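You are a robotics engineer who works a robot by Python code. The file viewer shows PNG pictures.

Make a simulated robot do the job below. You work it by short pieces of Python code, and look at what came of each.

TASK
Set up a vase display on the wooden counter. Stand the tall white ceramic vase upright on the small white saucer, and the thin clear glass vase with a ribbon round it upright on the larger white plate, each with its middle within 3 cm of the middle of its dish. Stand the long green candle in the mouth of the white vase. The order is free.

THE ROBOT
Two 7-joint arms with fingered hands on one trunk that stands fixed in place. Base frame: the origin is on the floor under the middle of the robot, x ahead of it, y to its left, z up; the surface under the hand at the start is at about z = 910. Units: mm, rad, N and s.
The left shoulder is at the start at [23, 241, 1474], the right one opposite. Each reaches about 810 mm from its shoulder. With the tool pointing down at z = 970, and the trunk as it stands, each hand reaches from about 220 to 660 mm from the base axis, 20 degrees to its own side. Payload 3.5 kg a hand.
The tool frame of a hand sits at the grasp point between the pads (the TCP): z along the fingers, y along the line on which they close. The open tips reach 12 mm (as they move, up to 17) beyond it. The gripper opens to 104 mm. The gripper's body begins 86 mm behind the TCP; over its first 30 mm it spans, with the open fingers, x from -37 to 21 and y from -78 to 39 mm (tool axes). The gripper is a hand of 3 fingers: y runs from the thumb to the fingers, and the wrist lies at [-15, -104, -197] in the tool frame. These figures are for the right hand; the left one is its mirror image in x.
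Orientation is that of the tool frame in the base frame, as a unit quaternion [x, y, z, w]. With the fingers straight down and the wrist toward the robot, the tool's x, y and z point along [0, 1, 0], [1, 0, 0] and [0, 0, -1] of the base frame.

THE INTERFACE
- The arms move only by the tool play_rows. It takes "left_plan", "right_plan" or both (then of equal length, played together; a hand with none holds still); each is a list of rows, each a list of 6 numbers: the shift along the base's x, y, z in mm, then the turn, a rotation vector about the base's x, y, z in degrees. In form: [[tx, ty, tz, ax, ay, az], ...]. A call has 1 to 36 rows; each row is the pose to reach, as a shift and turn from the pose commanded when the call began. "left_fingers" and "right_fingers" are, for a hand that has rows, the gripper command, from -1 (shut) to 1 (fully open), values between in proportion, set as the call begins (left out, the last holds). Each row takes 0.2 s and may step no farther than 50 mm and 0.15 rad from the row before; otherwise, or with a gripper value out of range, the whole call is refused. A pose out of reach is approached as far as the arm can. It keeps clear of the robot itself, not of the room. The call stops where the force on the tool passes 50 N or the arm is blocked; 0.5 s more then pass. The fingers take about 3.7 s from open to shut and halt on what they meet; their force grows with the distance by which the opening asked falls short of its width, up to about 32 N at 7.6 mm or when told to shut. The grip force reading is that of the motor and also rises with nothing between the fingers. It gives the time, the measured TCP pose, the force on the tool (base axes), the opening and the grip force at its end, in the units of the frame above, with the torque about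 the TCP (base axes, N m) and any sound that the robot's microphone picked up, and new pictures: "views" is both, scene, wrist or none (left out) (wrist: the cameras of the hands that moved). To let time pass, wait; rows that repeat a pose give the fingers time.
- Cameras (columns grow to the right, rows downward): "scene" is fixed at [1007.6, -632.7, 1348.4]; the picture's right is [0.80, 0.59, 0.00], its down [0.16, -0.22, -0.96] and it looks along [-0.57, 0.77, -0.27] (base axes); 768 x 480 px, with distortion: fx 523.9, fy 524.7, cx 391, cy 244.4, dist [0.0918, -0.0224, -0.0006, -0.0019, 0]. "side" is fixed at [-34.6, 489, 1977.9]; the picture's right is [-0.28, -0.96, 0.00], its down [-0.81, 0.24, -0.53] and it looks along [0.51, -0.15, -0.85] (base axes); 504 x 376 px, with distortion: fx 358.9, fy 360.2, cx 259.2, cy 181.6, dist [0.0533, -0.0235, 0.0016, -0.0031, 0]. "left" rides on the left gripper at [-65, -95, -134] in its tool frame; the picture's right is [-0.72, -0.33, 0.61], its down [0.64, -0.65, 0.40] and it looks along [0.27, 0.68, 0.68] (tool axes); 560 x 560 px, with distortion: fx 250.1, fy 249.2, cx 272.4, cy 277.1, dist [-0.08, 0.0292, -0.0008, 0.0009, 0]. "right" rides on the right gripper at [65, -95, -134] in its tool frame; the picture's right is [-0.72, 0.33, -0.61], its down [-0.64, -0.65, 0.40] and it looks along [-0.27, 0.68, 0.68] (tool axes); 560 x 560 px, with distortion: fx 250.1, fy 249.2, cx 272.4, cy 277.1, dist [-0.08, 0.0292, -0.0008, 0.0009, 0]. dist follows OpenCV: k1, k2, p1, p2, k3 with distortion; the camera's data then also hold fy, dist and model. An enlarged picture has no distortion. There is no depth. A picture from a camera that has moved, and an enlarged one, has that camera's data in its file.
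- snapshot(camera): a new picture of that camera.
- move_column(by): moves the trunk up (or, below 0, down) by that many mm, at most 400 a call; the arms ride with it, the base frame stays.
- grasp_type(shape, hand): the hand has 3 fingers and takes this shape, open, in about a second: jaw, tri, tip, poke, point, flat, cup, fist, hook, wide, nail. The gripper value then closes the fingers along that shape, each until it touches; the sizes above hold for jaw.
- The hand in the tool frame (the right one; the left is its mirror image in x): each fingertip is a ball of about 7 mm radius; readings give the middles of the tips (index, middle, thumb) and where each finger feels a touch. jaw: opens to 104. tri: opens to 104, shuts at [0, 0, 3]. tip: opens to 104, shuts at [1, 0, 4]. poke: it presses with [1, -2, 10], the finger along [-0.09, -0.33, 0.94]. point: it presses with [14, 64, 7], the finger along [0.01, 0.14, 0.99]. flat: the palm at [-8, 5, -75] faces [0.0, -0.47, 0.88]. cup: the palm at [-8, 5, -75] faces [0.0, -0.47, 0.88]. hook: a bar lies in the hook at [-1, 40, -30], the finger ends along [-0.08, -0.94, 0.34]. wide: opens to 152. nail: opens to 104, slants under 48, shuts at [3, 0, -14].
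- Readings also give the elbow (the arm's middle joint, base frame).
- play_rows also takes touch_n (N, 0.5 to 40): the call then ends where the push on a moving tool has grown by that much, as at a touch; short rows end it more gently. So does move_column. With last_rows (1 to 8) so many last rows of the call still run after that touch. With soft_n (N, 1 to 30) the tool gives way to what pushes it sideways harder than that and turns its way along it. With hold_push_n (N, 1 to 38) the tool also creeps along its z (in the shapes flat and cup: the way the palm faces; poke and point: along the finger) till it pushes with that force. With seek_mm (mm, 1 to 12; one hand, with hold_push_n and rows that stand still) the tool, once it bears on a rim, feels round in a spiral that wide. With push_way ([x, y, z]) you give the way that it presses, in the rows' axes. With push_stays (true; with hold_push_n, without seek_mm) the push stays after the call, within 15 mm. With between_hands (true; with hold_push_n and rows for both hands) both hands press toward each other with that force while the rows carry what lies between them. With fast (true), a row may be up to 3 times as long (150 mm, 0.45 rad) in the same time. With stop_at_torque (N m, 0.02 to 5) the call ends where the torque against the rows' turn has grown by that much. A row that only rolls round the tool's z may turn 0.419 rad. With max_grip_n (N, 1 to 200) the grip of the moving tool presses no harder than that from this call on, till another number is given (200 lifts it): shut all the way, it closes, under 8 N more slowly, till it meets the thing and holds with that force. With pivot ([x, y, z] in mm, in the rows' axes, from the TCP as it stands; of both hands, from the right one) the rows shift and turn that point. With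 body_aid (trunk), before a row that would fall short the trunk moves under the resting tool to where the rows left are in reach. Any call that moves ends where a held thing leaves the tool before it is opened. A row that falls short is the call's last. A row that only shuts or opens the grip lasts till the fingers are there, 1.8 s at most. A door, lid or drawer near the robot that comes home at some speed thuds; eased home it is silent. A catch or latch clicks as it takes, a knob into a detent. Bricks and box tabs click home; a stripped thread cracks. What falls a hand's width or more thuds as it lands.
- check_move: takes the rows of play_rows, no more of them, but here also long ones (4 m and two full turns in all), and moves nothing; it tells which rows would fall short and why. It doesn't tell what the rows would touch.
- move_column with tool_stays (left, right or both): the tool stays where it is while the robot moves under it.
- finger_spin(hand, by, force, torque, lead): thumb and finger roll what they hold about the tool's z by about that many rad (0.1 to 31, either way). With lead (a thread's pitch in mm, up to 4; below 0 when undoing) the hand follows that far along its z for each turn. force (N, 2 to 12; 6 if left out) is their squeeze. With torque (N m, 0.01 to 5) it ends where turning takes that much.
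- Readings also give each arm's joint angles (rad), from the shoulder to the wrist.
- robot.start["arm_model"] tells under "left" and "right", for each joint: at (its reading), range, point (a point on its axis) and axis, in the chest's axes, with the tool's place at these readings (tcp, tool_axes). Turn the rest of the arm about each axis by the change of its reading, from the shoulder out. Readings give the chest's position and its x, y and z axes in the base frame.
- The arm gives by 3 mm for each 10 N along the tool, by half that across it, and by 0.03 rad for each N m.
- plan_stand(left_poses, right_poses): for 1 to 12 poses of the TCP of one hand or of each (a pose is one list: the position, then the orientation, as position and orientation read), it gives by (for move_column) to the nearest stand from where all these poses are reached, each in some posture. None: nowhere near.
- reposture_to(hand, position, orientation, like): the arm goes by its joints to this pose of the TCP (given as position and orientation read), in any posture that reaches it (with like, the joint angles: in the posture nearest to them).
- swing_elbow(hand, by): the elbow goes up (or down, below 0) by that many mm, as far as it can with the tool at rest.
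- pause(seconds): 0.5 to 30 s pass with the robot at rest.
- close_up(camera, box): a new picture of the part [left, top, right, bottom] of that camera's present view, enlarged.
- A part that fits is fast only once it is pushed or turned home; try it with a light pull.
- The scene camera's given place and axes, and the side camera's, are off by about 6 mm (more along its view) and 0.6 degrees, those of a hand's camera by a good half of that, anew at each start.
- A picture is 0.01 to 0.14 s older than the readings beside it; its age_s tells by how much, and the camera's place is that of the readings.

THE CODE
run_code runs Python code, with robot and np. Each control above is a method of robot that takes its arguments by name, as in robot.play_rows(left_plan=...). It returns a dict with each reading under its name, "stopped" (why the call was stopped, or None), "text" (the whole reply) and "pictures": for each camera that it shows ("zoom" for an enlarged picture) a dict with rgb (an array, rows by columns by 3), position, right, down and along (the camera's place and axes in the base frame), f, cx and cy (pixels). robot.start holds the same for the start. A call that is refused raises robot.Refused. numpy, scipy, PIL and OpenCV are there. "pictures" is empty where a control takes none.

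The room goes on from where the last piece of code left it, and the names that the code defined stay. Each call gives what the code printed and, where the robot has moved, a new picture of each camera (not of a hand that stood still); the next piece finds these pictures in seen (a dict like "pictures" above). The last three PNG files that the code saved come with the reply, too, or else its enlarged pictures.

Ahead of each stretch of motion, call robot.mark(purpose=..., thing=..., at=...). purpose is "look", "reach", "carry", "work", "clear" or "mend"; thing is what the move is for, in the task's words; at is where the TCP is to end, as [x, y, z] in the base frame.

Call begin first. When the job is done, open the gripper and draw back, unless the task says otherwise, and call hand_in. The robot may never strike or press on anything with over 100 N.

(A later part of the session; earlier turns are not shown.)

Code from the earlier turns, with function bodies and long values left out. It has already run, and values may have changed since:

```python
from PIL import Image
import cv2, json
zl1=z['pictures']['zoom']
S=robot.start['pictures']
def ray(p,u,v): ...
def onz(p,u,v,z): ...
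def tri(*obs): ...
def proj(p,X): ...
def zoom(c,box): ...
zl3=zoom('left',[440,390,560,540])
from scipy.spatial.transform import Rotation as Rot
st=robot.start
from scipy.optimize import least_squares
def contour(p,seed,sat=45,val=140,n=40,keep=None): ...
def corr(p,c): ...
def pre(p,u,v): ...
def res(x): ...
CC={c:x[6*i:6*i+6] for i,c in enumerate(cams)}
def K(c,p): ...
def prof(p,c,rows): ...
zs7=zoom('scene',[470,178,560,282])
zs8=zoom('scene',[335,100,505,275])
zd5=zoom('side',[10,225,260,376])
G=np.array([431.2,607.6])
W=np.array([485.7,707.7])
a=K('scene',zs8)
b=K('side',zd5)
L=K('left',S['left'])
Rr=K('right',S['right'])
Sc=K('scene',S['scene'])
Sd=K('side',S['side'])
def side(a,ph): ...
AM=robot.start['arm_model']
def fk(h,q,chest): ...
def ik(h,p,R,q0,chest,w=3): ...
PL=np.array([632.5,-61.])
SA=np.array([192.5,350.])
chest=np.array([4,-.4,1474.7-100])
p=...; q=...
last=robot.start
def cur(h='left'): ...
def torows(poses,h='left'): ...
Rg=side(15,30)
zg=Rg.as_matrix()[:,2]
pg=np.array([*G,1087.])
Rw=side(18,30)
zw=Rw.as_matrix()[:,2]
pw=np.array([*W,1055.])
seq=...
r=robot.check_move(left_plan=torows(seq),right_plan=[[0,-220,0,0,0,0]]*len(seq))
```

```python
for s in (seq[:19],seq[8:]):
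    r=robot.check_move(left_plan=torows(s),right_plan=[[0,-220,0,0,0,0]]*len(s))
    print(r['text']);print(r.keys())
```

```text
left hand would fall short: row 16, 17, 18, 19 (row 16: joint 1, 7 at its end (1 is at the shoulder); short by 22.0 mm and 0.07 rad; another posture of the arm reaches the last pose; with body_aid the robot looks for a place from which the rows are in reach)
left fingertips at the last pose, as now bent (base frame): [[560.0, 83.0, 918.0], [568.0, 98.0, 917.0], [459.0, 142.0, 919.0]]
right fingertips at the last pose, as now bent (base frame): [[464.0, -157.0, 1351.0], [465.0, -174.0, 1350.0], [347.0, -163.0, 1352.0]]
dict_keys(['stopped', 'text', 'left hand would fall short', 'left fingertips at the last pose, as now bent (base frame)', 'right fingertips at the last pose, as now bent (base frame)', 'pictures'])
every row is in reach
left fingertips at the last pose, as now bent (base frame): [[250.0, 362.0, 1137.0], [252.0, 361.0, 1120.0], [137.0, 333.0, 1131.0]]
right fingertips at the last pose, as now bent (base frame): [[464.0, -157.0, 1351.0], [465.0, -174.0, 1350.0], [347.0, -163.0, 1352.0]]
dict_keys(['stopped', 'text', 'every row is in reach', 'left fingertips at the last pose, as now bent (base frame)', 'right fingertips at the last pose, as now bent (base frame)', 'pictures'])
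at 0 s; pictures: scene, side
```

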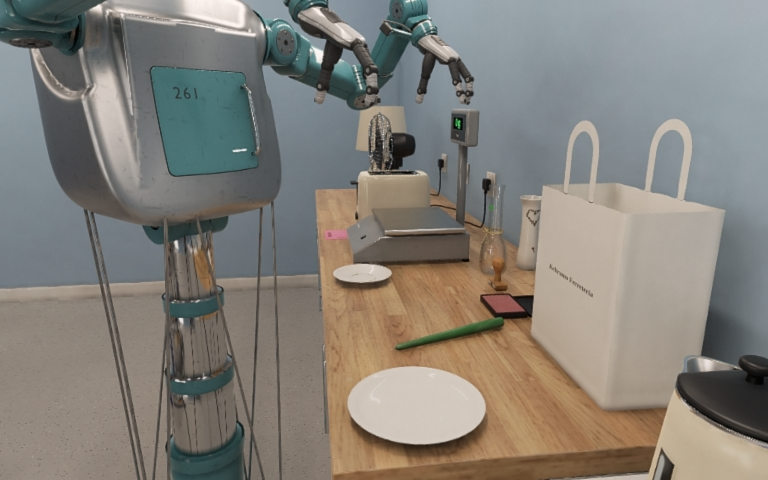

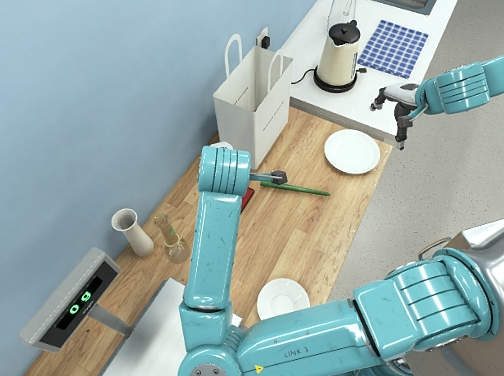

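```python
from scipy.interpolate import BSpline
def aph(R):
    M=R.as_matrix();a=np.degrees(np.arctan2(-M[0,1],M[1,1]));d=np.array([np.cos(np.radians(a)),np.sin(np.radians(a)),0])
    return a,np.degrees(np.arctan2(-M[2,2],M[:,2]@d))
def here():
    p,R=cur();return np.array([*p,*aph(R)])
def path(ctrl,v=36,w=0.11,ramp=3,k=2,start=None):
    """smooth B-spline through control points [x,y,z,azimuth,pitch], eased"""
    C=np.array([here() if start is None else start]+[list(c) for c in ctrl],float);k=min(k,len(C)-1)
    t=np.r_[[0]*k,np.linspace(0,1,len(C)-k+1),[1]*k];u=np.linspace(0,1,1500);X=BSpline(t,C,k)(u)
    d=np.diff(X,axis=0);s=np.r_[0,np.cumsum(np.maximum(np.linalg.norm(d[:,:3],axis=1)/v,np.radians(np.linalg.norm(d[:,3:],axis=1))/w))]
    n=1
    while True:
        i=np.arange(n);sp=np.minimum(1,np.minimum(i+1,n-i)/(ramp+1))
        if sp.sum()>=s[-1]:break
        n+=1
    ss=np.cumsum(sp)/sp.sum()*s[-1]
    Y=np.stack([np.interp(ss,s,X[:,j]) for j in range(5)],1)
    return [(y[:3],side(y[3],y[4])) for y in Y]
def show(r):
    print('stopped:',r['stopped'])
    print('\n'.join(l for l in r['text'].split('\n') if not l.startswith(('right_','chest axes','trunk'))))
def play(poses,**kw):
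    global last
    r=robot.play_rows(left_plan=torows(poses),**kw);last={**last,**r};show(r);return r
pre_g=pg-85*zg
P=path([[*(pg-150*zg+[25,-15,40]),5,38],[*pre_g,15,30]])
n=len(P);u=np.arange(1,n+1)/n;u=u*u*(3-2*u)
RP=[[0,float(-220*s),0,0,0,0] for s in u]
print(n,robot.check_move(left_plan=torows(P),right_plan=RP)['text'])
robot.mark(purpose='reach',thing='thin clear glass vase',at=[float(v) for v in pg])
r=play(P,right_plan=RP,left_fingers=0.6)
print(r['right_position'],r['right_elbow'])
```

```text
23 every row is in reach
left fingertips at the last pose, as now bent (base frame): [[352.0, 646.0, 1134.0], [344.0, 645.0, 1119.0], [378.0, 532.0, 1129.0]]
right fingertips at the last pose, as now bent (base frame): [[464.0, -157.0, 1351.0], [465.0, -174.0, 1350.0], [347.0, -163.0, 1352.0]]
stopped: None
clock: 5.0
left_position: [361.4, 589.1, 1129.9]
left_orientation: [-0.11, 0.859, 0.064, 0.496]
left_ft_force: [0.0, -0.8, -0.8]
left_torque: [0.0, 0.01, -0.04]
left_finger_gap: 83.4
left_grip_force: 0.0
left_shape: jaw
left_fingertips: [[-6.6, 48.5, 3.9], [11.4, 49.2, 4.2], [0.9, -50.2, 3.3]]
left_joint angles: [-0.182, 0.08, 0.658, 1.922, -0.332, -0.752, 1.785]
left_elbow: [-8.8, 285.3, 1176.1]
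left joints allow a turn about the tool's z of: [5.585, -3.665]
right joints allow a turn about the tool's z of: [5.236, -0.873]
chest position: [4.0, -0.4, 1474.9]
[405.2, -164.3, 1353.3] [240.2, -448.3, 1510.6]
at 5 s; pictures: scene, right, left, side
```

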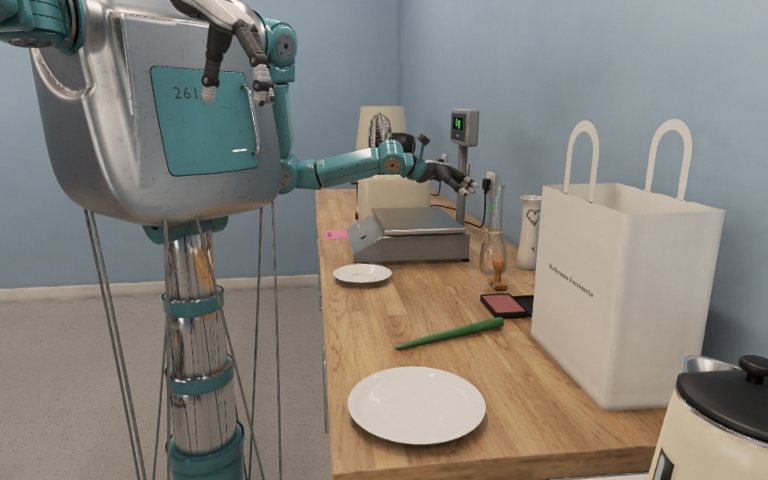

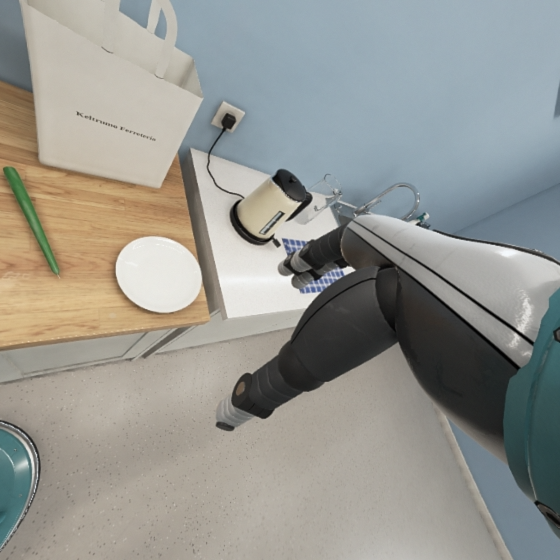

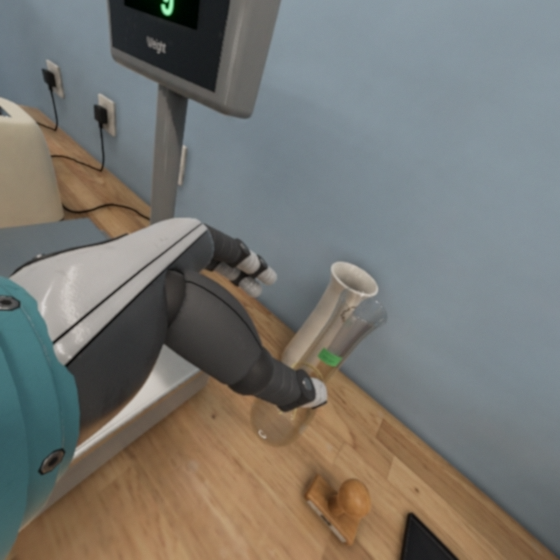

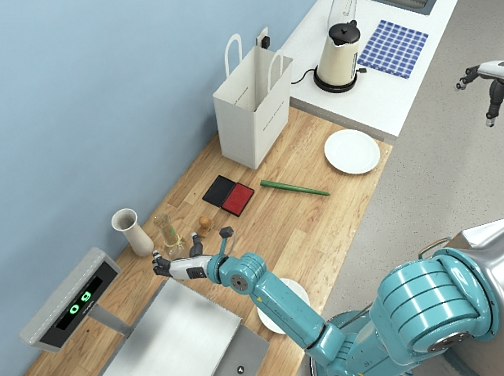

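```python
def KH(h,p):
    R=cur(h)[1]*Rot.from_quat(st[h+'_orientation']).inv()
    return corr(p,np.r_[R.apply(CC[h][:3]),R.apply(CC[h][3:])])
def circle(c,z,r,n=48):
    t=np.linspace(0,2*np.pi,n);return np.stack([c[0]+r*np.cos(t),c[1]+r*np.sin(t),z+0*t],1)
def overlay(p,sets,name):
    im=np.ascontiguousarray(p['rgb']).copy()
    for X in sets:
        for u,v in proj(p,X):
            if abs(u)<5000 and abs(v)<5000: cv2.circle(im,(int(round(u)),int(round(v))),1,(255,0,0),-1)
    Image.fromarray(im).save(name)
def tipsnow(h='left'):
    p,R=cur(h);return R.apply(np.array(last[h+'_fingertips']))+p
sets=[circle(G,1144.6,20.9),circle(W,1104.6,32.5),circle(G,935,36.5),tipsnow()]
zl5=zoom('left',[270,240,410,380]);overlay(KH('left',zl5),sets,'a.png')
zd6=zoom('side',[100,195,230,295]);overlay(K('side',zd6),sets,'b.png')
zs9=zoom('scene',[440,160,560,235]);overlay(K('scene',zs9),sets,'c.png')
```

```text
at 5 s; pictures: a.png, b.png, c.png
```

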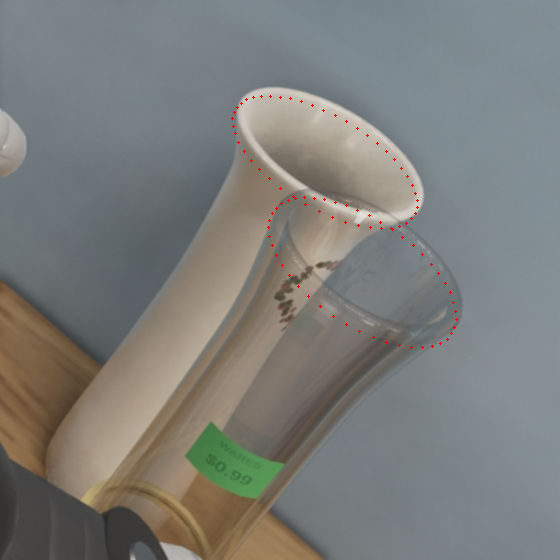

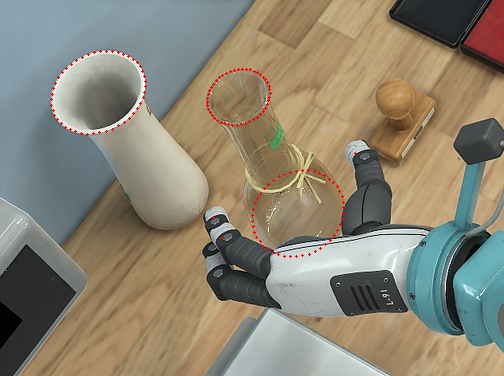

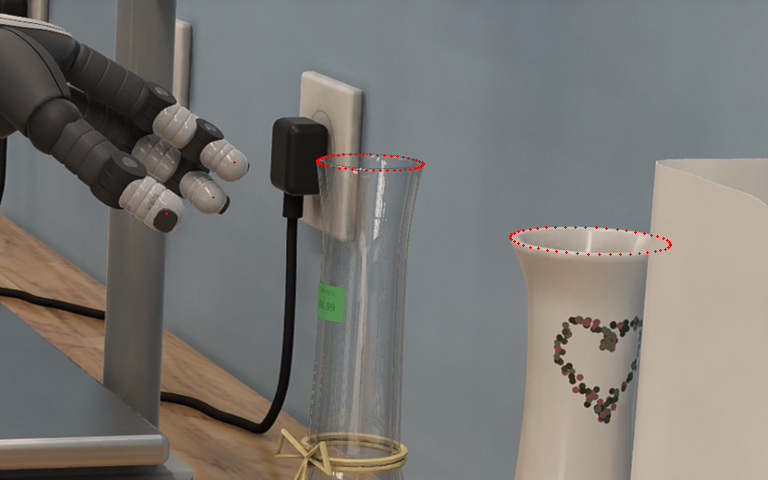

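```python
r=play(path([[*pg,15,30]],v=20,ramp=2))
if not r['stopped']:
    r=robot.play_rows(left_plan=[[0]*6],left_fingers=-1,max_grip_n=15);last={**last,**r};show(r)
```

```text
stopped: None
clock: 6.8
left_position: [431.3, 606.8, 1087.7]
left_orientation: [-0.114, 0.859, 0.066, 0.495]
left_ft_force: [0.6, -0.6, -0.4]
left_torque: [0.01, 0.01, -0.02]
left_finger_gap: 83.4
left_grip_force: 0.0
left_shape: jaw
left_fingertips: [[-6.6, 48.5, 3.9], [11.4, 49.2, 4.2], [0.9, -50.2, 3.3]]
left_joint angles: [-0.012, 0.225, 0.501, 1.548, -0.552, -0.674, 2.082]
left_elbow: [43.3, 319.7, 1183.0]
left joints allow a turn about the tool's z of: [0.524, -3.491]
chest position: [4.1, -0.5, 1475.1]
stopped: None
clock: 9.7
left_position: [431.1, 606.7, 1087.9]
left_orientation: [-0.114, 0.859, 0.066, 0.495]
left_ft_force: [-0.4, 1.4, 1.0]
left_mean force: [0.01, 0.15, 0.19]
left_torque: [0.01, 0.0, -0.02]
left_finger_gap: 29.7
left_grip_force: 14.7
left_shape: jaw
left_fingertips: [[-6.2, 19.4, 4.1], [10.9, 23.4, 2.9], [-0.4, -22.3, 2.9]]
left_touch: [[-5.5, 16.4, 3.7], [9.5, 16.8, 3.4], [0.2, -17.1, 2.6]]
left_joint angles: [-0.012, 0.225, 0.501, 1.55, -0.55, -0.675, 2.08]
left_elbow: [43.3, 319.7, 1183.0]
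left joints allow a turn about the tool's z of: [0.524, -3.491]
chest position: [3.9, -0.3, 1475.1]
at 10 s; pictures: scene, left, side
```

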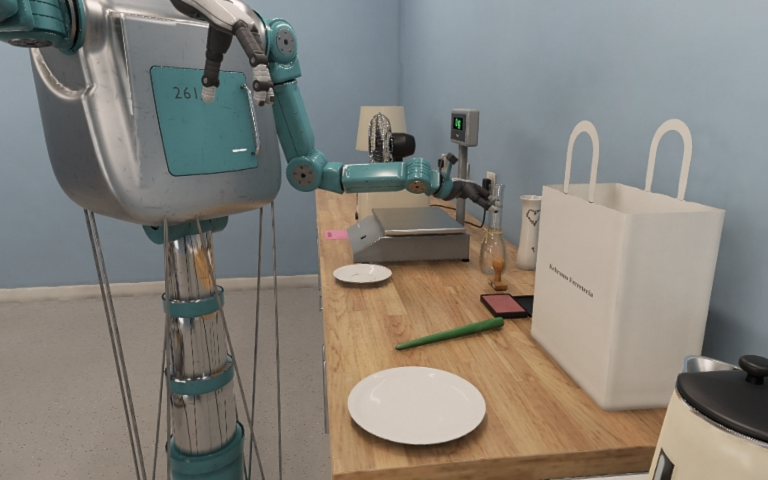

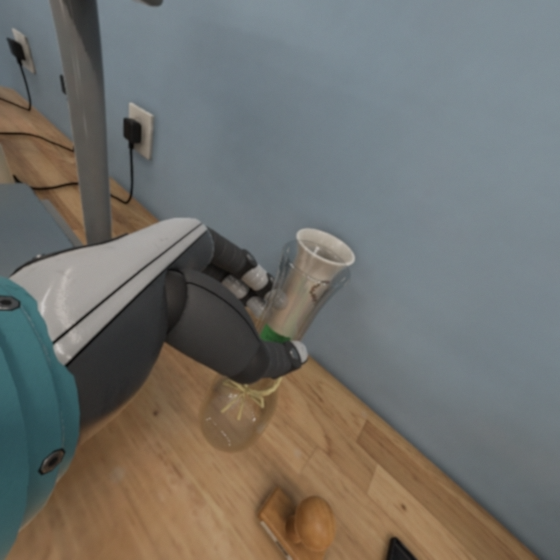

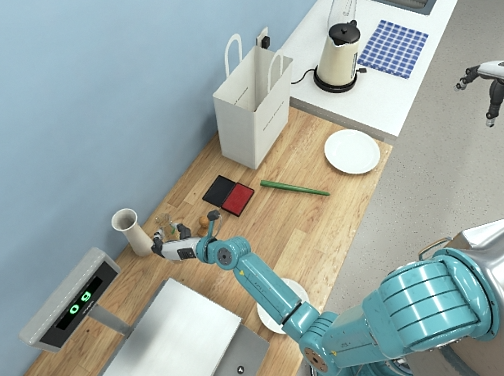

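```python
zl6=zoom('left',[180,220,420,460])
g_p,g_R=cur()
def carried(X,p0,R0):
    p,R=cur();return (R*R0.inv()).apply(np.array(X)-p0)+p
gs=[circle(G,1144.6,20.9),circle(G,935,36.5),circle(G,911,29)]
overlay(KH('left',zl6),gs,'a.png')
robot.mark(purpose='carry',thing='thin clear glass vase',at=[632.5,-61.,1093.])
r=play(path([[g_p[0],g_p[1],1150,15,30],[418,575,1185,10,30]],v=22,ramp=2))
zl7=zoom('left',[180,220,420,460]);overlay(KH('left',zl7),[carried(X,g_p,g_R) for X in gs],'b.png')
zs10=zoom('scene',[420,135,560,255]);overlay(K('scene',zs10),[carried(X,g_p,g_R) for X in gs],'c.png')
```

```text
stopped: None
clock: 11.6
left_position: [417.9, 575.4, 1183.9]
left_orientation: [-0.077, 0.863, 0.043, 0.497]
left_ft_force: [-0.7, 0.4, -2.4]
left_torque: [0.02, 0.01, 0.03]
left_finger_gap: 28.9
left_grip_force: 14.7
left_shape: jaw
left_fingertips: [[-6.2, 19.4, 4.1], [11.0, 21.7, 4.3], [1.0, -22.9, 2.7]]
left_touch: [[-4.7, 16.3, 2.9], [11.8, 16.3, 4.9], [0.5, -18.2, 3.2]]
left_joint angles: [-0.127, 0.318, 0.485, 1.958, -0.269, -0.976, 1.887]
left_elbow: [11.3, 346.2, 1188.1]
left joints allow a turn about the tool's z of: [5.76, -3.84]
chest position: [4.1, 0.1, 1474.6]
at 12 s; pictures: scene, left, side, a.png, b.png, c.png
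```

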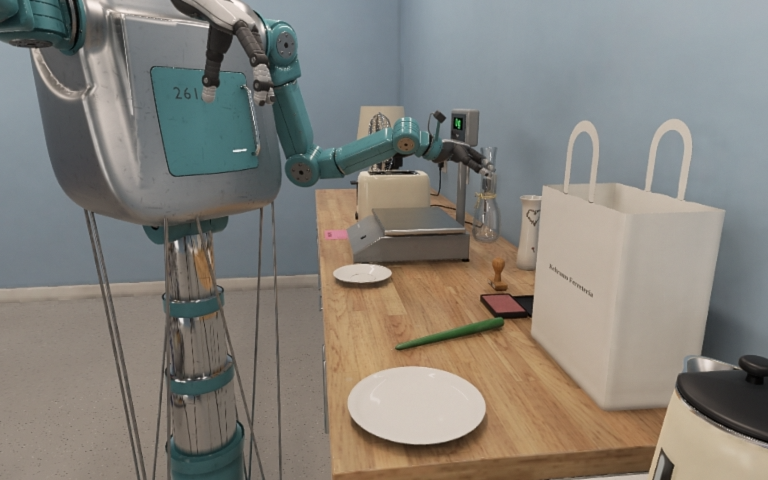

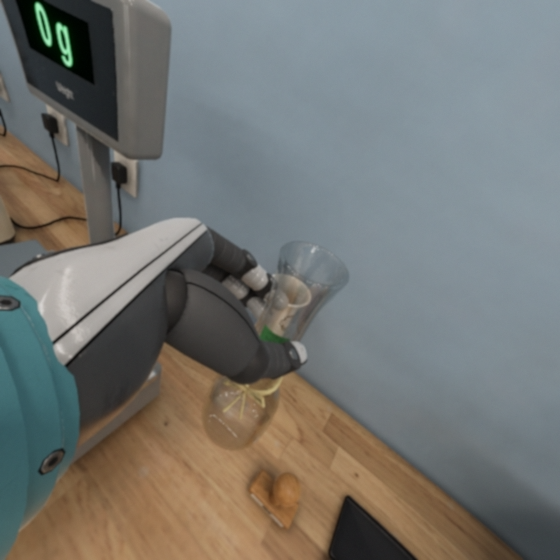

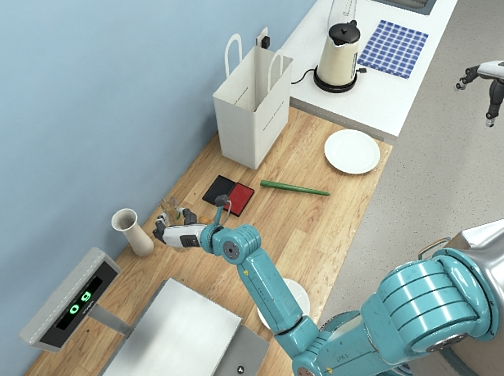

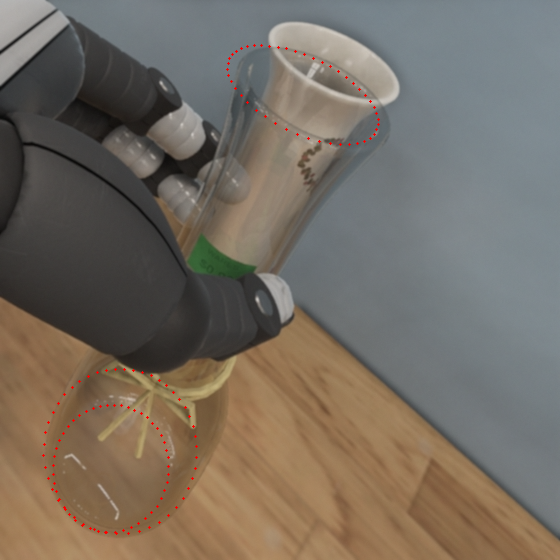

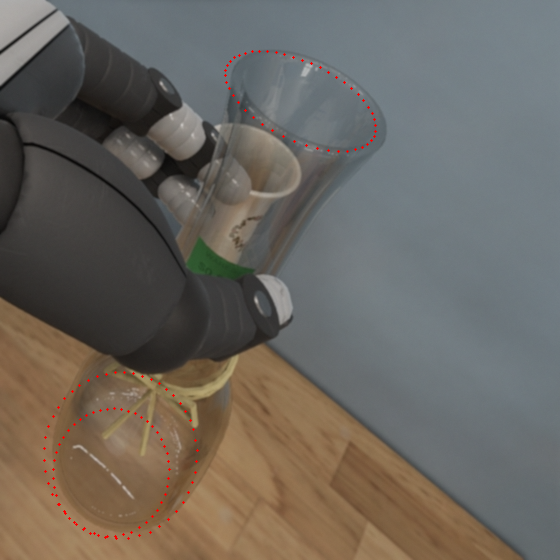

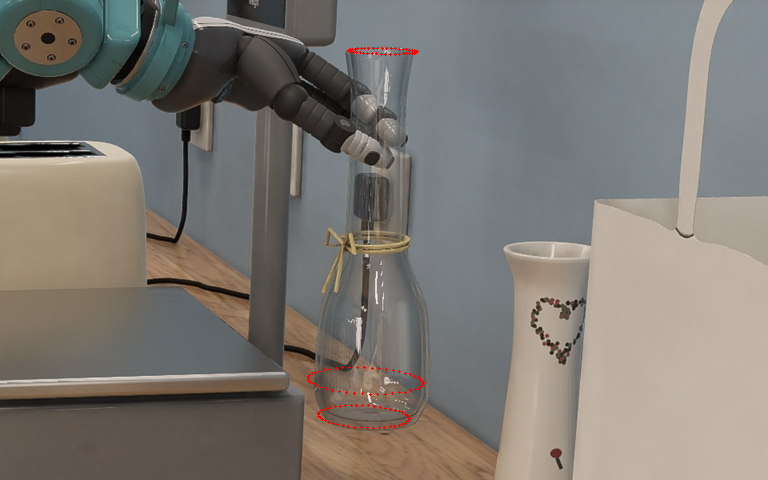

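```python
P=path([[410,400,1185,-10,30],[530,120,1175,-42,30],[*PL,1165,-57,30],[*PL,1110,-57,30]],v=34,ramp=4)
print(len(P),robot.check_move(left_plan=torows(P))['text'].split('\n')[0])
print(np.array([p for p,R in P])[-9:])
r=play(P)
zs11=zoom('scene',[320,250,520,450]);overlay(K('scene',zs11),[carried(X,g_p,g_R) for X in gs]+[circle(PL,931.8,99.2)],'a.png')
zr6=zoom('right',[100,180,240,320]);overlay(KH('right',zr6),[carried(X,g_p,g_R) for X in gs]+[circle(PL,931.8,99.2)],'b.png')
zl8=zoom('left',[130,230,410,510]);overlay(KH('left',zl8),[carried(X,g_p,g_R) for X in gs]+[circle(PL,931.8,99.2)],'c.png')
```

```text
25 every row is in reach
[[ 548.111   91.394 1173.148]
 [ 563.754   61.359 1171.683]
 [ 580.026   31.666 1170.119]
 [ 596.65     2.306 1167.025]
 [ 612.842  -26.286 1158.948]
 [ 624.44   -46.768 1145.759]
 [ 630.502  -57.472 1129.77 ]
 [ 632.295  -60.637 1116.762]
 [ 632.5    -61.    1110.   ]]
stopped: None
clock: 17.2
left_position: [633.4, -62.1, 1111.4]
left_orientation: [0.413, 0.761, -0.237, 0.44]
left_ft_force: [0.0, 0.0, -2.9]
left_torque: [-0.02, 0.02, 0.01]
left_finger_gap: 28.9
left_grip_force: 14.6
left_shape: jaw
left_fingertips: [[-4.9, 20.1, 4.6], [11.1, 21.7, 3.4], [0.0, -23.1, 3.0]]
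left_touch: [[-5.3, 15.8, 4.4], [11.5, 17.0, 5.0], [-0.7, -18.5, 3.1]]
left_joint angles: [0.726, -0.065, -0.916, 0.88, -0.442, -0.501, 2.32]
left_elbow: [234.9, 196.5, 1259.5]
left joints allow a turn about the tool's z of: [0.175, -1.222]
chest position: [4.3, -0.6, 1475.1]
at 17 s; pictures: scene, left, side, a.png, b.png, c.png
```

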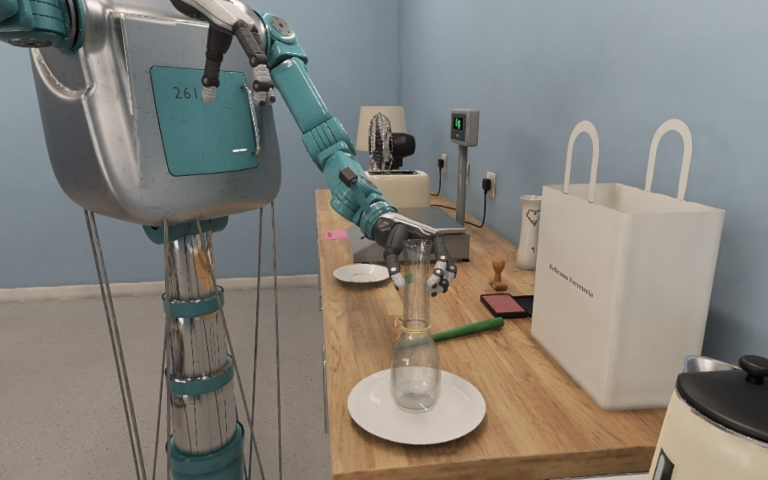

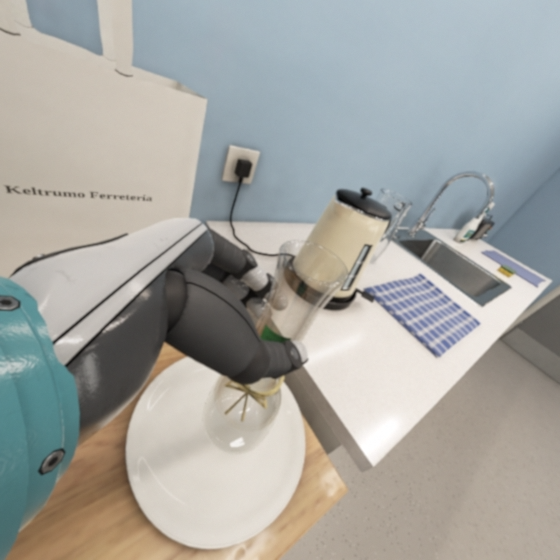

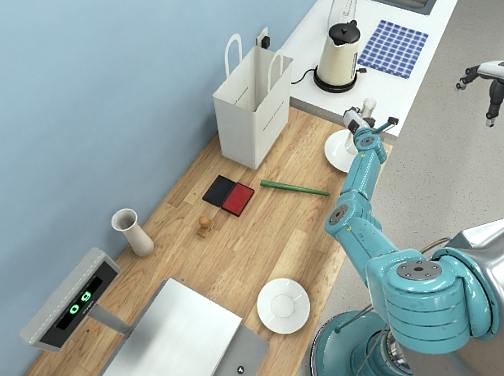

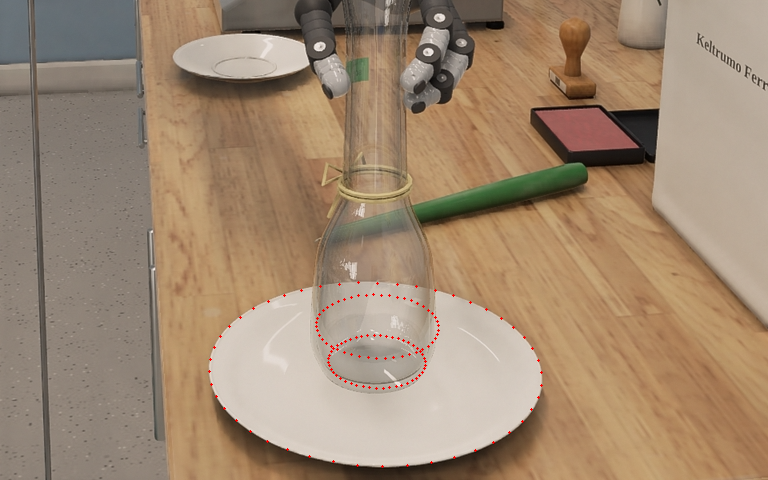

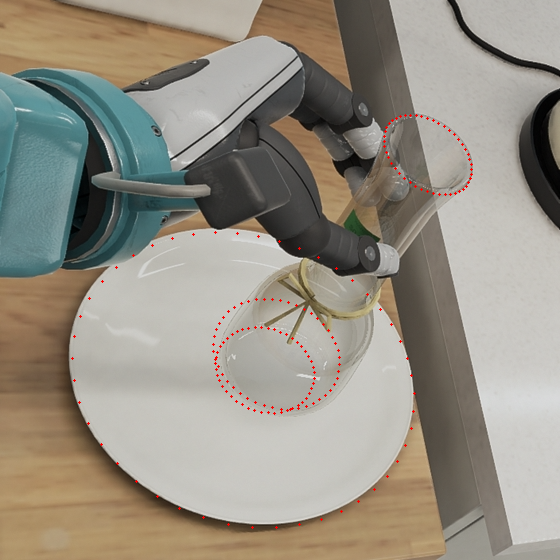

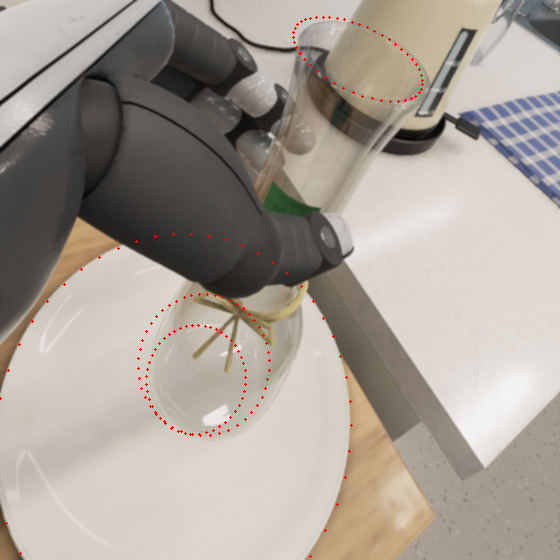

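```python
P=[(np.array([*PL,z]),side(-57,ph)) for z,ph in [(1107,31),(1103,32),(1100,32),(1098,32),(1096,32),(1094,32),(1092,32),(1090,32),(1088,32),(1086,32),(1084,32)]]
r=play(P,touch_n=3)
zs11=zoom('scene',[320,250,520,450]);overlay(K('scene',zs11),[circle(PL,916,29),circle(PL,931.8,99.2)],'a.png')
```

```text
stopped: stopped in row 8 (left hand): the force on the tool changed by as much as was asked; the commanded pose now lies on the row's line, as far along as the tool got
clock: 19.3
left_position: [632.0, -60.5, 1094.8]
left_orientation: [0.418, 0.767, -0.232, 0.428]
left_ft_force: [0.4, -0.3, -1.7]
left_torque: [0.02, 0.01, 0.03]
left_finger_gap: 29.3
left_grip_force: 14.5
left_shape: jaw
left_fingertips: [[-6.1, 19.7, 4.1], [11.1, 21.7, 3.4], [0.1, -22.8, 2.4]]
left_touch: [[-4.5, 16.0, 3.0], [11.1, 16.8, 4.2], [-1.0, -17.8, 2.9]]
left_joint angles: [0.803, -0.04, -1.119, 0.815, -0.401, -0.515, 2.489]
left_elbow: [247.8, 204.2, 1273.2]
left joints allow a turn about the tool's z of: [0.175, -1.047]
chest position: [4.1, -0.5, 1475.0]
stopped in row 8 (left hand): the force on the tool changed by as much as was asked; the commanded pose now lies on the row's line, as far along as the tool got
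at 19 s; pictures: scene, left, side, a.png
```

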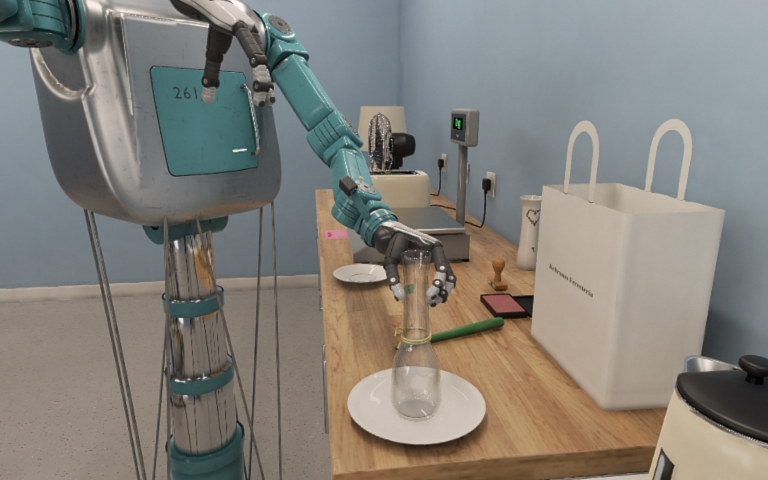

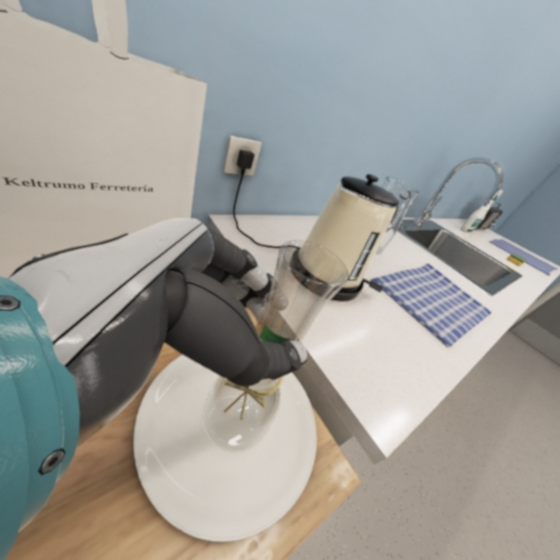

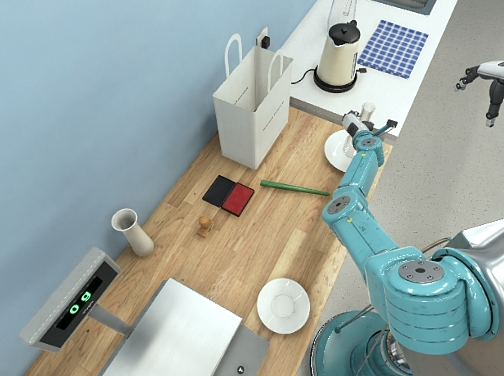

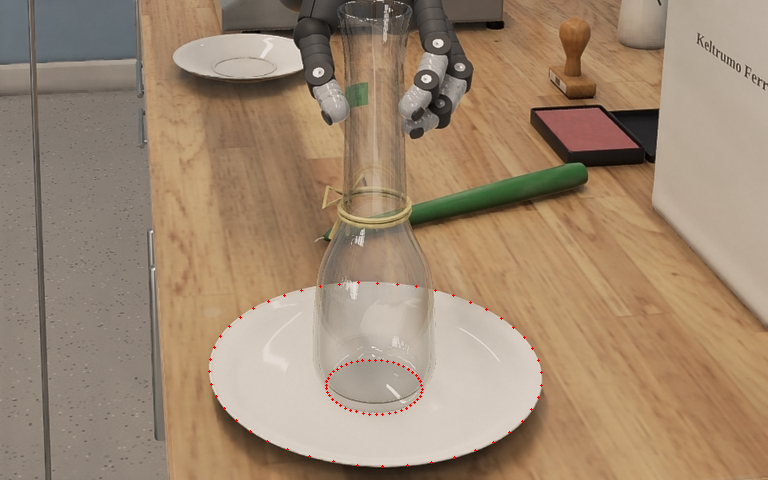

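```python
def zt(a,ph): return side(a,ph).as_matrix()[:,2]
h=here()
aw=20;pw=np.array([*W,1056.]);pre_w=pw-95*zt(aw,30)
P1=path([[*(h[:3]-130*zt(-57,25)),-57,32],[430,300,1150,-20,30],[*(pw-170*zt(aw,30)),aw-3,30],[*pre_w,aw,30]],v=40,ramp=3)
print(len(P1));print(np.array([[*p,*aph(R)] for p,R in P1]).round())
def sub(P,k=3): return P[::-1][::k][::-1]
for asc in (-55,-65,-75):
  for mida in (-15,-30):
    P2=path([[*W,1115,aw,30],[400,570,1115,-5,30],[290,440,1115,mida-15,30],[*SA,1115,asc,30],[*SA,1061,asc,30]],start=[*pw,aw,30])
    ps=np.array([*SA,1061.])
    P3=path([[*(ps-90*zt(asc,45)),asc,30],[200,380,1230,asc-20,55],[480,140,1180,-117,90],[510,115,980,-117,90],[510,115,920,-117,90]],start=[*ps,asc,30])
    s=sub(P1,4)+[(pw,side(aw,30))]+sub(P2,2)+sub(P3,2)
    print(asc,mida,len(s),len(sub(P1,4))+1+len(sub(P2,2)),robot.check_move(left_plan=torows(s[:36]))['text'].split('\n')[0])
```

```text
24
[[ 627.  -53. 1099.  -57.   32.]
 [ 617.  -38. 1107.  -57.   32.]
 [ 603.  -14. 1117.  -56.   32.]
 [ 583.   18. 1128.  -54.   32.]
 [ 564.   51. 1137.  -52.   32.]
 [ 545.   85. 1144.  -49.   32.]
 [ 526.  119. 1148.  -45.   31.]
 [ 507.  153. 1150.  -41.   31.]
 [ 489.  188. 1150.  -36.   31.]
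 [ 472.  224. 1150.  -31.   31.]
 [ 457.  260. 1149.  -26.   30.]
 [ 443.  296. 1149.  -22.   30.]
 [ 429.  334. 1149.  -17.   30.]
 [ 417.  371. 1148.  -13.   30.]
 [ 406.  409. 1147.   -9.   30.]
 [ 396.  447. 1146.   -5.   30.]
 [ 387.  485. 1145.   -1.   30.]
 [ 379.  523. 1144.    3.   30.]
 [ 374.  562. 1141.    7.   30.]
 [ 372.  601. 1136.   11.   30.]
 [ 377.  639. 1128.   15.   30.]
 [ 388.  664. 1117.   18.   30.]
 [ 401.  676. 1108.   20.   30.]
 [ 408.  680. 1104.   20.   30.]]
-55 -15 29 16 left hand would fall short: row 19, 20, 21, 22, 23, 24, 25, 26, 27, 28, 29 (row 19: joint 1, 7 at its end (1 is at the shoulder); short by 16.0 mm and 0.07 rad; another posture of the arm reaches the last pose; with body_aid the robot looks for a place from which the rows are in reach)
-55 -30 30 17 left hand would fall short: row 20, 21, 22, 23, 24, 25, 26, 27, 28, 29, 30 (row 20: joint 1, 7 at its end (1 is at the shoulder); short by 16.0 mm and 0.07 rad; another posture of the arm reaches the last pose; with body_aid the robot looks for a place from which the rows are in reach)
-65 -15 30 17 left hand would fall short: row 21, 22, 23, 24, 25, 26, 27, 28, 29, 30 (row 21: joint 1, 7 at its end (1 is at the shoulder); short by 35.0 mm and 0.157 rad; another posture of the arm reaches the last pose; with body_aid the robot looks for a place from which the rows are in reach)
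-65 -30 30 17 left hand would fall short: row 21, 22, 23, 24, 25, 26, 27, 28, 29, 30 (row 21: joint 1, 7 at its end (1 is at the shoulder); short by 36.0 mm and 0.157 rad; another posture of the arm reaches the last pose; with body_aid the robot looks for a place from which the rows are in reach)
-75 -15 31 18 left hand would fall short: row 23, 24, 25, 26, 27, 28, 29, 30, 31 (row 23: joint 1, 7 at its end (1 is at the shoulder); short by 70.0 mm and 0.209 rad; another posture of the arm reaches the last pose; with body_aid the robot looks for a place from which the rows are in reach)
-75 -30 30 17 left hand would fall short: row 21, 22, 23, 24, 25, 26, 27, 28, 29, 30 (row 21: joint 1, 7 at its end (1 is at the shoulder); short by 5.0 mm and 0.017 rad; another posture of the arm reaches the last pose; with body_aid the robot looks for a place from which the rows are in reach)
at 19 s; pictures: scene, side
```

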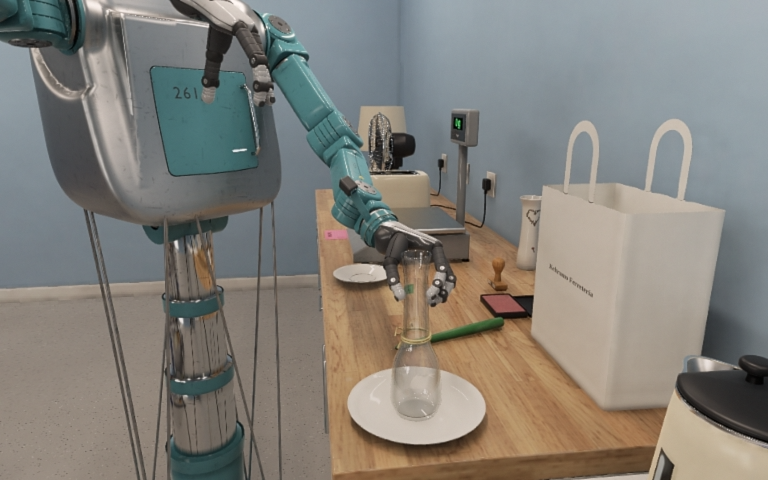

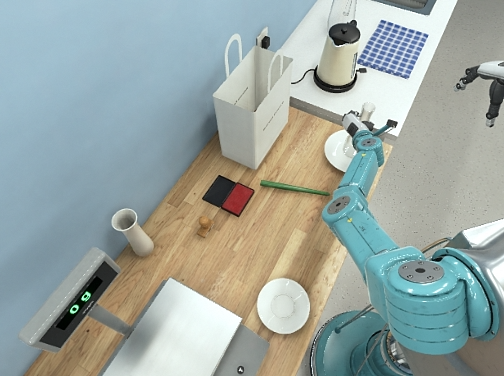

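```python
def sim(P,q=None,ch=np.array([4,-.4,1475.])):
    q=np.array(last['left_joint angles']) if q is None else q;out=[]
    for p,R in P:
        q,e=ik('left',np.array(p,float),R,q,ch);out.append(np.r_[q,e,fk('left',q,ch)[2][3]])
    return np.array(out)
for ph,zc,a1,a2,asc in [(30,1115,-25,-50,-60),(30,1150,-5,-35,-60),(30,1150,-25,-50,-60),(35,1115,-25,-50,-60),(35,1150,-20,-50,-60),(30,1180,-20,-50,-60)]:
    P2=path([[*W,zc,aw,ph],[400,570,zc,a1,ph],[290,440,zc,a2,ph],[*SA,zc-10,asc,ph],[*SA,1061,asc,ph]],start=[*pw,aw,ph])
    ps=np.array([*SA,1061.])
    P3=path([[*(ps-90*zt(asc,45)),asc,ph],[200,380,1230,asc-20,55],[480,140,1180,-117,90],[510,115,980,-117,90],[510,115,920,-117,90]],start=[*ps,asc,ph])
    s=sub(P1,4)+[(pw,side(aw,ph))]+sub(P2,2)+sub(P3,2)
    print(ph,zc,a1,a2,asc,len(s),len(sub(P1,4))+1+len(sub(P2,2)),robot.check_move(left_plan=torows(s[:36]))['text'].split('\n')[0][:160])
    print('  q6',sim(s[:18])[:,5].round(2))
```

```text
30 1115 -25 -50 -60 30 17 left hand would fall short: row 21, 22, 23, 24, 25, 26, 27, 28, 29, 30 (row 21: joint 1, 7 at its end (1 is at the shoulder); short by 49.0 mm and 0.209 rad; an
  q6 [-0.76 -0.97 -0.97 -0.87 -0.8  -0.67 -0.34 -0.42 -0.53 -0.46 -0.3  -0.09  0.11  0.23  0.32  0.43  0.48  0.53]
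30 1150 -5 -35 -60 30 17 left hand would fall short: row 21, 22, 23, 24, 25, 26, 27, 28, 29, 30 (row 21: joint 1, 7 at its end (1 is at the shoulder); short by 49.0 mm and 0.209 rad; an
  q6 [-0.76 -0.97 -0.97 -0.87 -0.8  -0.67 -0.34 -0.41 -0.64 -0.71 -0.64 -0.51 -0.29 -0.61 -0.93 -1.06 -1.07 -1.13]
30 1150 -25 -50 -60 31 18 left hand would fall short: row 22, 23, 24, 25, 26, 27, 28, 29, 30, 31 (row 22: joint 1, 7 at its end (1 is at the shoulder); short by 51.0 mm and 0.209 rad; an
  q6 [-0.76 -0.97 -0.97 -0.87 -0.8  -0.67 -0.34 -0.33 -0.51 -0.63 -0.55 -0.39 -0.12  0.12  0.25  0.45  0.58  0.61]
35 1115 -25 -50 -60 30 17 left hand would fall short: row 20, 21, 22, 23, 24, 25, 26, 27, 28, 29, 30 (row 20: joint 1, 7 at its end (1 is at the shoulder); short by 11.0 mm and 0.035 rad
  q6 [-0.76 -0.97 -0.97 -0.87 -0.8  -0.67 -0.45 -0.53 -0.64 -0.58 -0.45 -0.25 -0.39 -0.68 -0.89 -1.   -1.02 -1.08]
35 1150 -20 -50 -60 31 18 left hand would fall short: row 15 (row 15: joint 1 at its end (1 is at the shoulder); short by 67.0 mm and 0.157 rad; another posture of the arm reaches the la
  q6 [-0.76 -0.97 -0.97 -0.87 -0.8  -0.67 -0.45 -0.46 -0.62 -0.76 -0.71 -0.62 -0.55 -0.72 -0.93 -1.06 -1.07 -1.05]
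30 1180 -20 -50 -60 31 18 left hand would fall short: row 14 (row 14: joint 1 at its end (1 is at the shoulder); short by 35.0 mm and 0.105 rad; another posture of the arm reaches the la
  q6 [-0.76 -0.97 -0.97 -0.87 -0.8  -0.67 -0.34 -0.42 -0.64 -0.74 -0.66 -0.54 -0.59 -0.84 -1.04 -1.14 -1.13 -1.1 ]
at 19 s; pictures: scene, side
```

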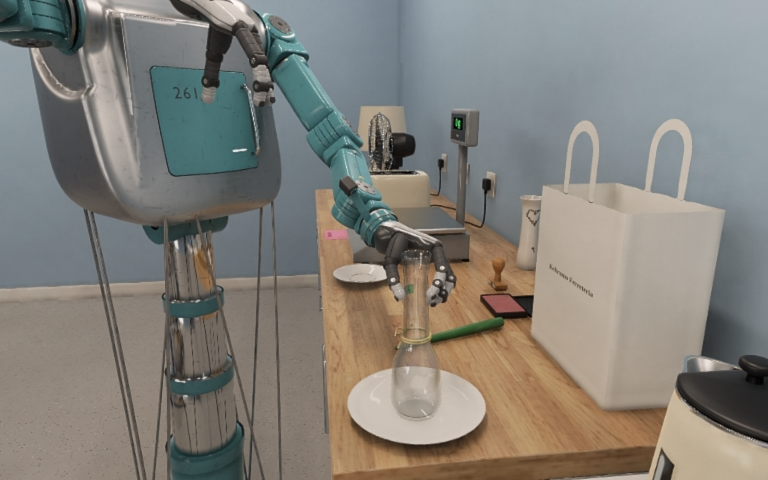

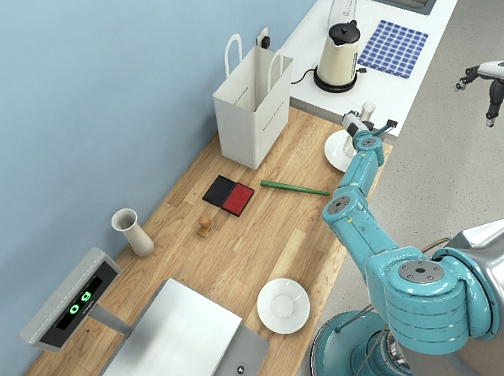

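```python
import itertools,time
t0=time.time()
for ph,zc,(a1,a2),asc in itertools.product((35,40),(1110,1140),((5,-25),(-20,-55)),(-60,-75)):
    zg_=1050 if ph==35 else 1046
    pw=np.array([*W,zg_]);ps=np.array([*SA,zg_+5.])
    P2=path([[*W,zc,aw,ph],[400,570,zc,a1,ph],[290,440,zc,a2,ph],[*SA,1100,asc,ph],[*ps,asc,ph]],start=[*pw,aw,ph])
    P3=path([[*(ps-90*zt(asc,55)),asc,ph],[260,350,1200,asc-20,55],[480,140,1150,-117,90],[510,115,980,-117,90],[510,115,920,-117,90]],start=[*ps,asc,ph])
    s=sub(P1,4)+[(pw,side(aw,ph))]+sub(P2,2)+sub(P3,2)
    print(ph,zc,a1,a2,asc,len(s),len(sub(P1,4))+1+len(sub(P2,2)),robot.check_move(left_plan=torows(s[:36]))['text'].split('\n')[0][:170])
print(time.time()-t0)
```

```text
35 1110 5 -25 -60 29 17 left hand would fall short: row 20, 21, 22, 23, 24, 25, 26, 27, 28 (row 20: joint 1, 7 at its end (1 is at the shoulder); short by 35.0 mm and 0.122 rad; another posture 
35 1110 5 -25 -75 30 18 left hand would fall short: row 22, 23, 24, 25, 26, 27, 28, 29, 30 (row 22: joint 1, 7 at its end (1 is at the shoulder); short by 17.0 mm and 0.07 rad; another posture o
35 1110 -20 -55 -60 29 17 left hand would fall short: row 20, 21, 22, 23, 24, 25, 26, 27, 28 (row 20: joint 1, 7 at its end (1 is at the shoulder); short by 35.0 mm and 0.122 rad; another posture 
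35 1110 -20 -55 -75 29 17 left hand would fall short: row 21, 22, 23, 24, 25, 26, 27, 28, 29 (row 21: joint 1, 7 at its end (1 is at the shoulder); short by 16.0 mm and 0.052 rad; another posture 
35 1140 5 -25 -60 29 17 left hand would fall short: row 15 (row 15: joint 1 at its end (1 is at the shoulder); short by 30.0 mm and 0.122 rad; another posture of the arm reaches the last pose; w
35 1140 5 -25 -75 31 19 left hand would fall short: row 16 (row 16: joint 1 at its end (1 is at the shoulder); short by 25.0 mm and 0.14 rad; another posture of the arm reaches the last pose; wi
35 1140 -20 -55 -60 30 18 left hand would fall short: row 21, 22, 23, 24, 25, 26, 27, 28, 29 (row 21: joint 1, 7 at its end (1 is at the shoulder); short by 34.0 mm and 0.122 rad; another posture 
35 1140 -20 -55 -75 30 18 left hand would fall short: row 22, 23, 24, 25, 26, 27, 28, 29, 30 (row 22: joint 1, 7 at its end (1 is at the shoulder); short by 18.0 mm and 0.07 rad; another posture o
40 1110 5 -25 -60 29 17 left hand would fall short: row 15 (row 15: joint 1 at its end (1 is at the shoulder); short by 19.0 mm and 0.087 rad; another posture of the arm reaches the last pose; w
40 1110 5 -25 -75 30 18 left hand would fall short: row 15 (row 15: joint 1 at its end (1 is at the shoulder); short by 15.0 mm and 0.087 rad; another posture of the arm reaches the last pose; w
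40 1110 -20 -55 -60 29 17 left hand would fall short: row 20, 21, 22, 23, 24, 25, 26, 27, 28 (row 20: joint 1, 7 at its end (1 is at the shoulder); short by 31.0 mm and 0.087 rad; another posture 
40 1110 -20 -55 -75 29 17 left hand would fall short: row 21, 22, 23, 24, 25, 26, 27, 28, 29 (row 21: joint 1, 7 at its end (1 is at the shoulder); short by 33.0 mm and 0.105 rad; another posture 
40 1140 5 -25 -60 30 18 every row is in reach
40 1140 5 -25 -75 31 19 every row is in reach
40 1140 -20 -55 -60 30 18 every row is in reach
40 1140 -20 -55 -75 30 18 every row is in reach
16.402276039123535
at 19 s; pictures: scene, side
```

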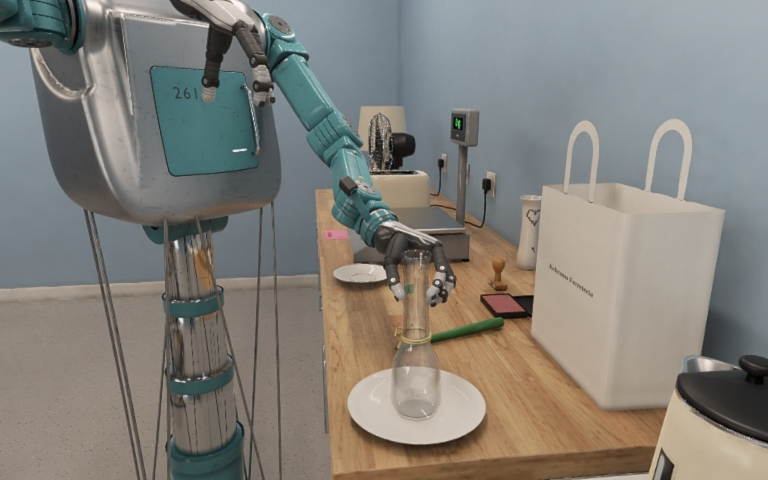

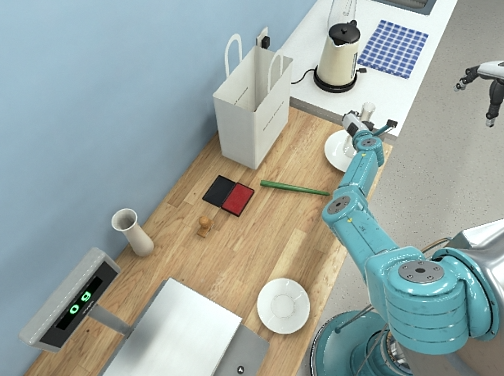

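```python
h=here();aw=20;pw=np.array([*W,1046.]);pre_w=pw-90*zt(aw,35)
robot.mark(purpose='clear',thing='thin clear glass vase',at=[float(v) for v in h[:3]])
r=robot.play_rows(left_plan=[[0]*6],left_fingers=0.2);last={**last,**r};show(r)
P1=path([[*(h[:3]-130*zt(-57,25)),-57,32],[430,300,1150,-20,35],[*(pw-160*zt(aw,32)),aw-3,40],[*pre_w,aw,40]],v=40,ramp=3)
c=robot.check_move(left_plan=torows(P1))['text'].split('\n')[0];print(c)
if c.startswith('every') and r['left_finger_gap']>55:
    robot.mark(purpose='reach',thing='tall white ceramic vase',at=[float(v) for v in pw])
    r=play(P1,left_fingers=0.65)
    ws=[circle(W,1104.6,32.5),circle(W,1046,22.7),circle(W,918,29)]
    zl9=zoom('left',[200,200,440,440]);overlay(KH('left',zl9),ws,'a.png')
    zd7=zoom('side',[90,190,220,290]);overlay(K('side',zd7),ws+[tipsnow()],'b.png')
    zs12=zoom('scene',[450,160,570,280]);overlay(K('scene',zs12),ws+[tipsnow()],'c.png')
```

```text
stopped: None
clock: 20.8
left_position: [631.6, -59.9, 1095.0]
left_orientation: [0.418, 0.767, -0.232, 0.428]
left_ft_force: [-0.8, 0.4, 0.4]
left_mean force: [0.22, -0.04, -0.38]
left_torque: [0.01, -0.04, 0.03]
left_finger_gap: 60.2
left_grip_force: 0.1
left_shape: jaw
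left_fingertips: [[-6.3, 37.8, 3.4], [10.9, 37.0, 4.2], [-0.1, -38.7, 2.9]]
left_joint angles: [0.801, -0.037, -1.119, 0.819, -0.401, -0.515, 2.487]
left_elbow: [246.3, 205.0, 1272.8]
left joints allow a turn about the tool's z of: [0.175, -1.047]
chest position: [3.9, -0.4, 1475.0]
every row is in reach
stopped: None
clock: 26.1
left_position: [416.5, 681.1, 1096.7]
left_orientation: [-0.157, 0.893, 0.071, 0.415]
left_ft_force: [-0.7, 0.8, 1.0]
left_torque: [0.01, 0.05, 0.0]
left_finger_gap: 83.6
left_grip_force: 0.1
left_shape: jaw
left_fingertips: [[-5.9, 50.4, 3.8], [11.2, 50.4, 4.0], [-0.1, -51.6, 2.6]]
left_joint angles: [-0.075, 0.867, 0.019, 1.415, -0.147, -0.991, 2.512]
left_elbow: [36.8, 471.8, 1276.2]
left joints allow a turn about the tool's z of: [1.222, -2.443]
chest position: [3.9, -0.4, 1474.7]
at 26 s; pictures: scene, left, side, a.png, b.png, c.png
```

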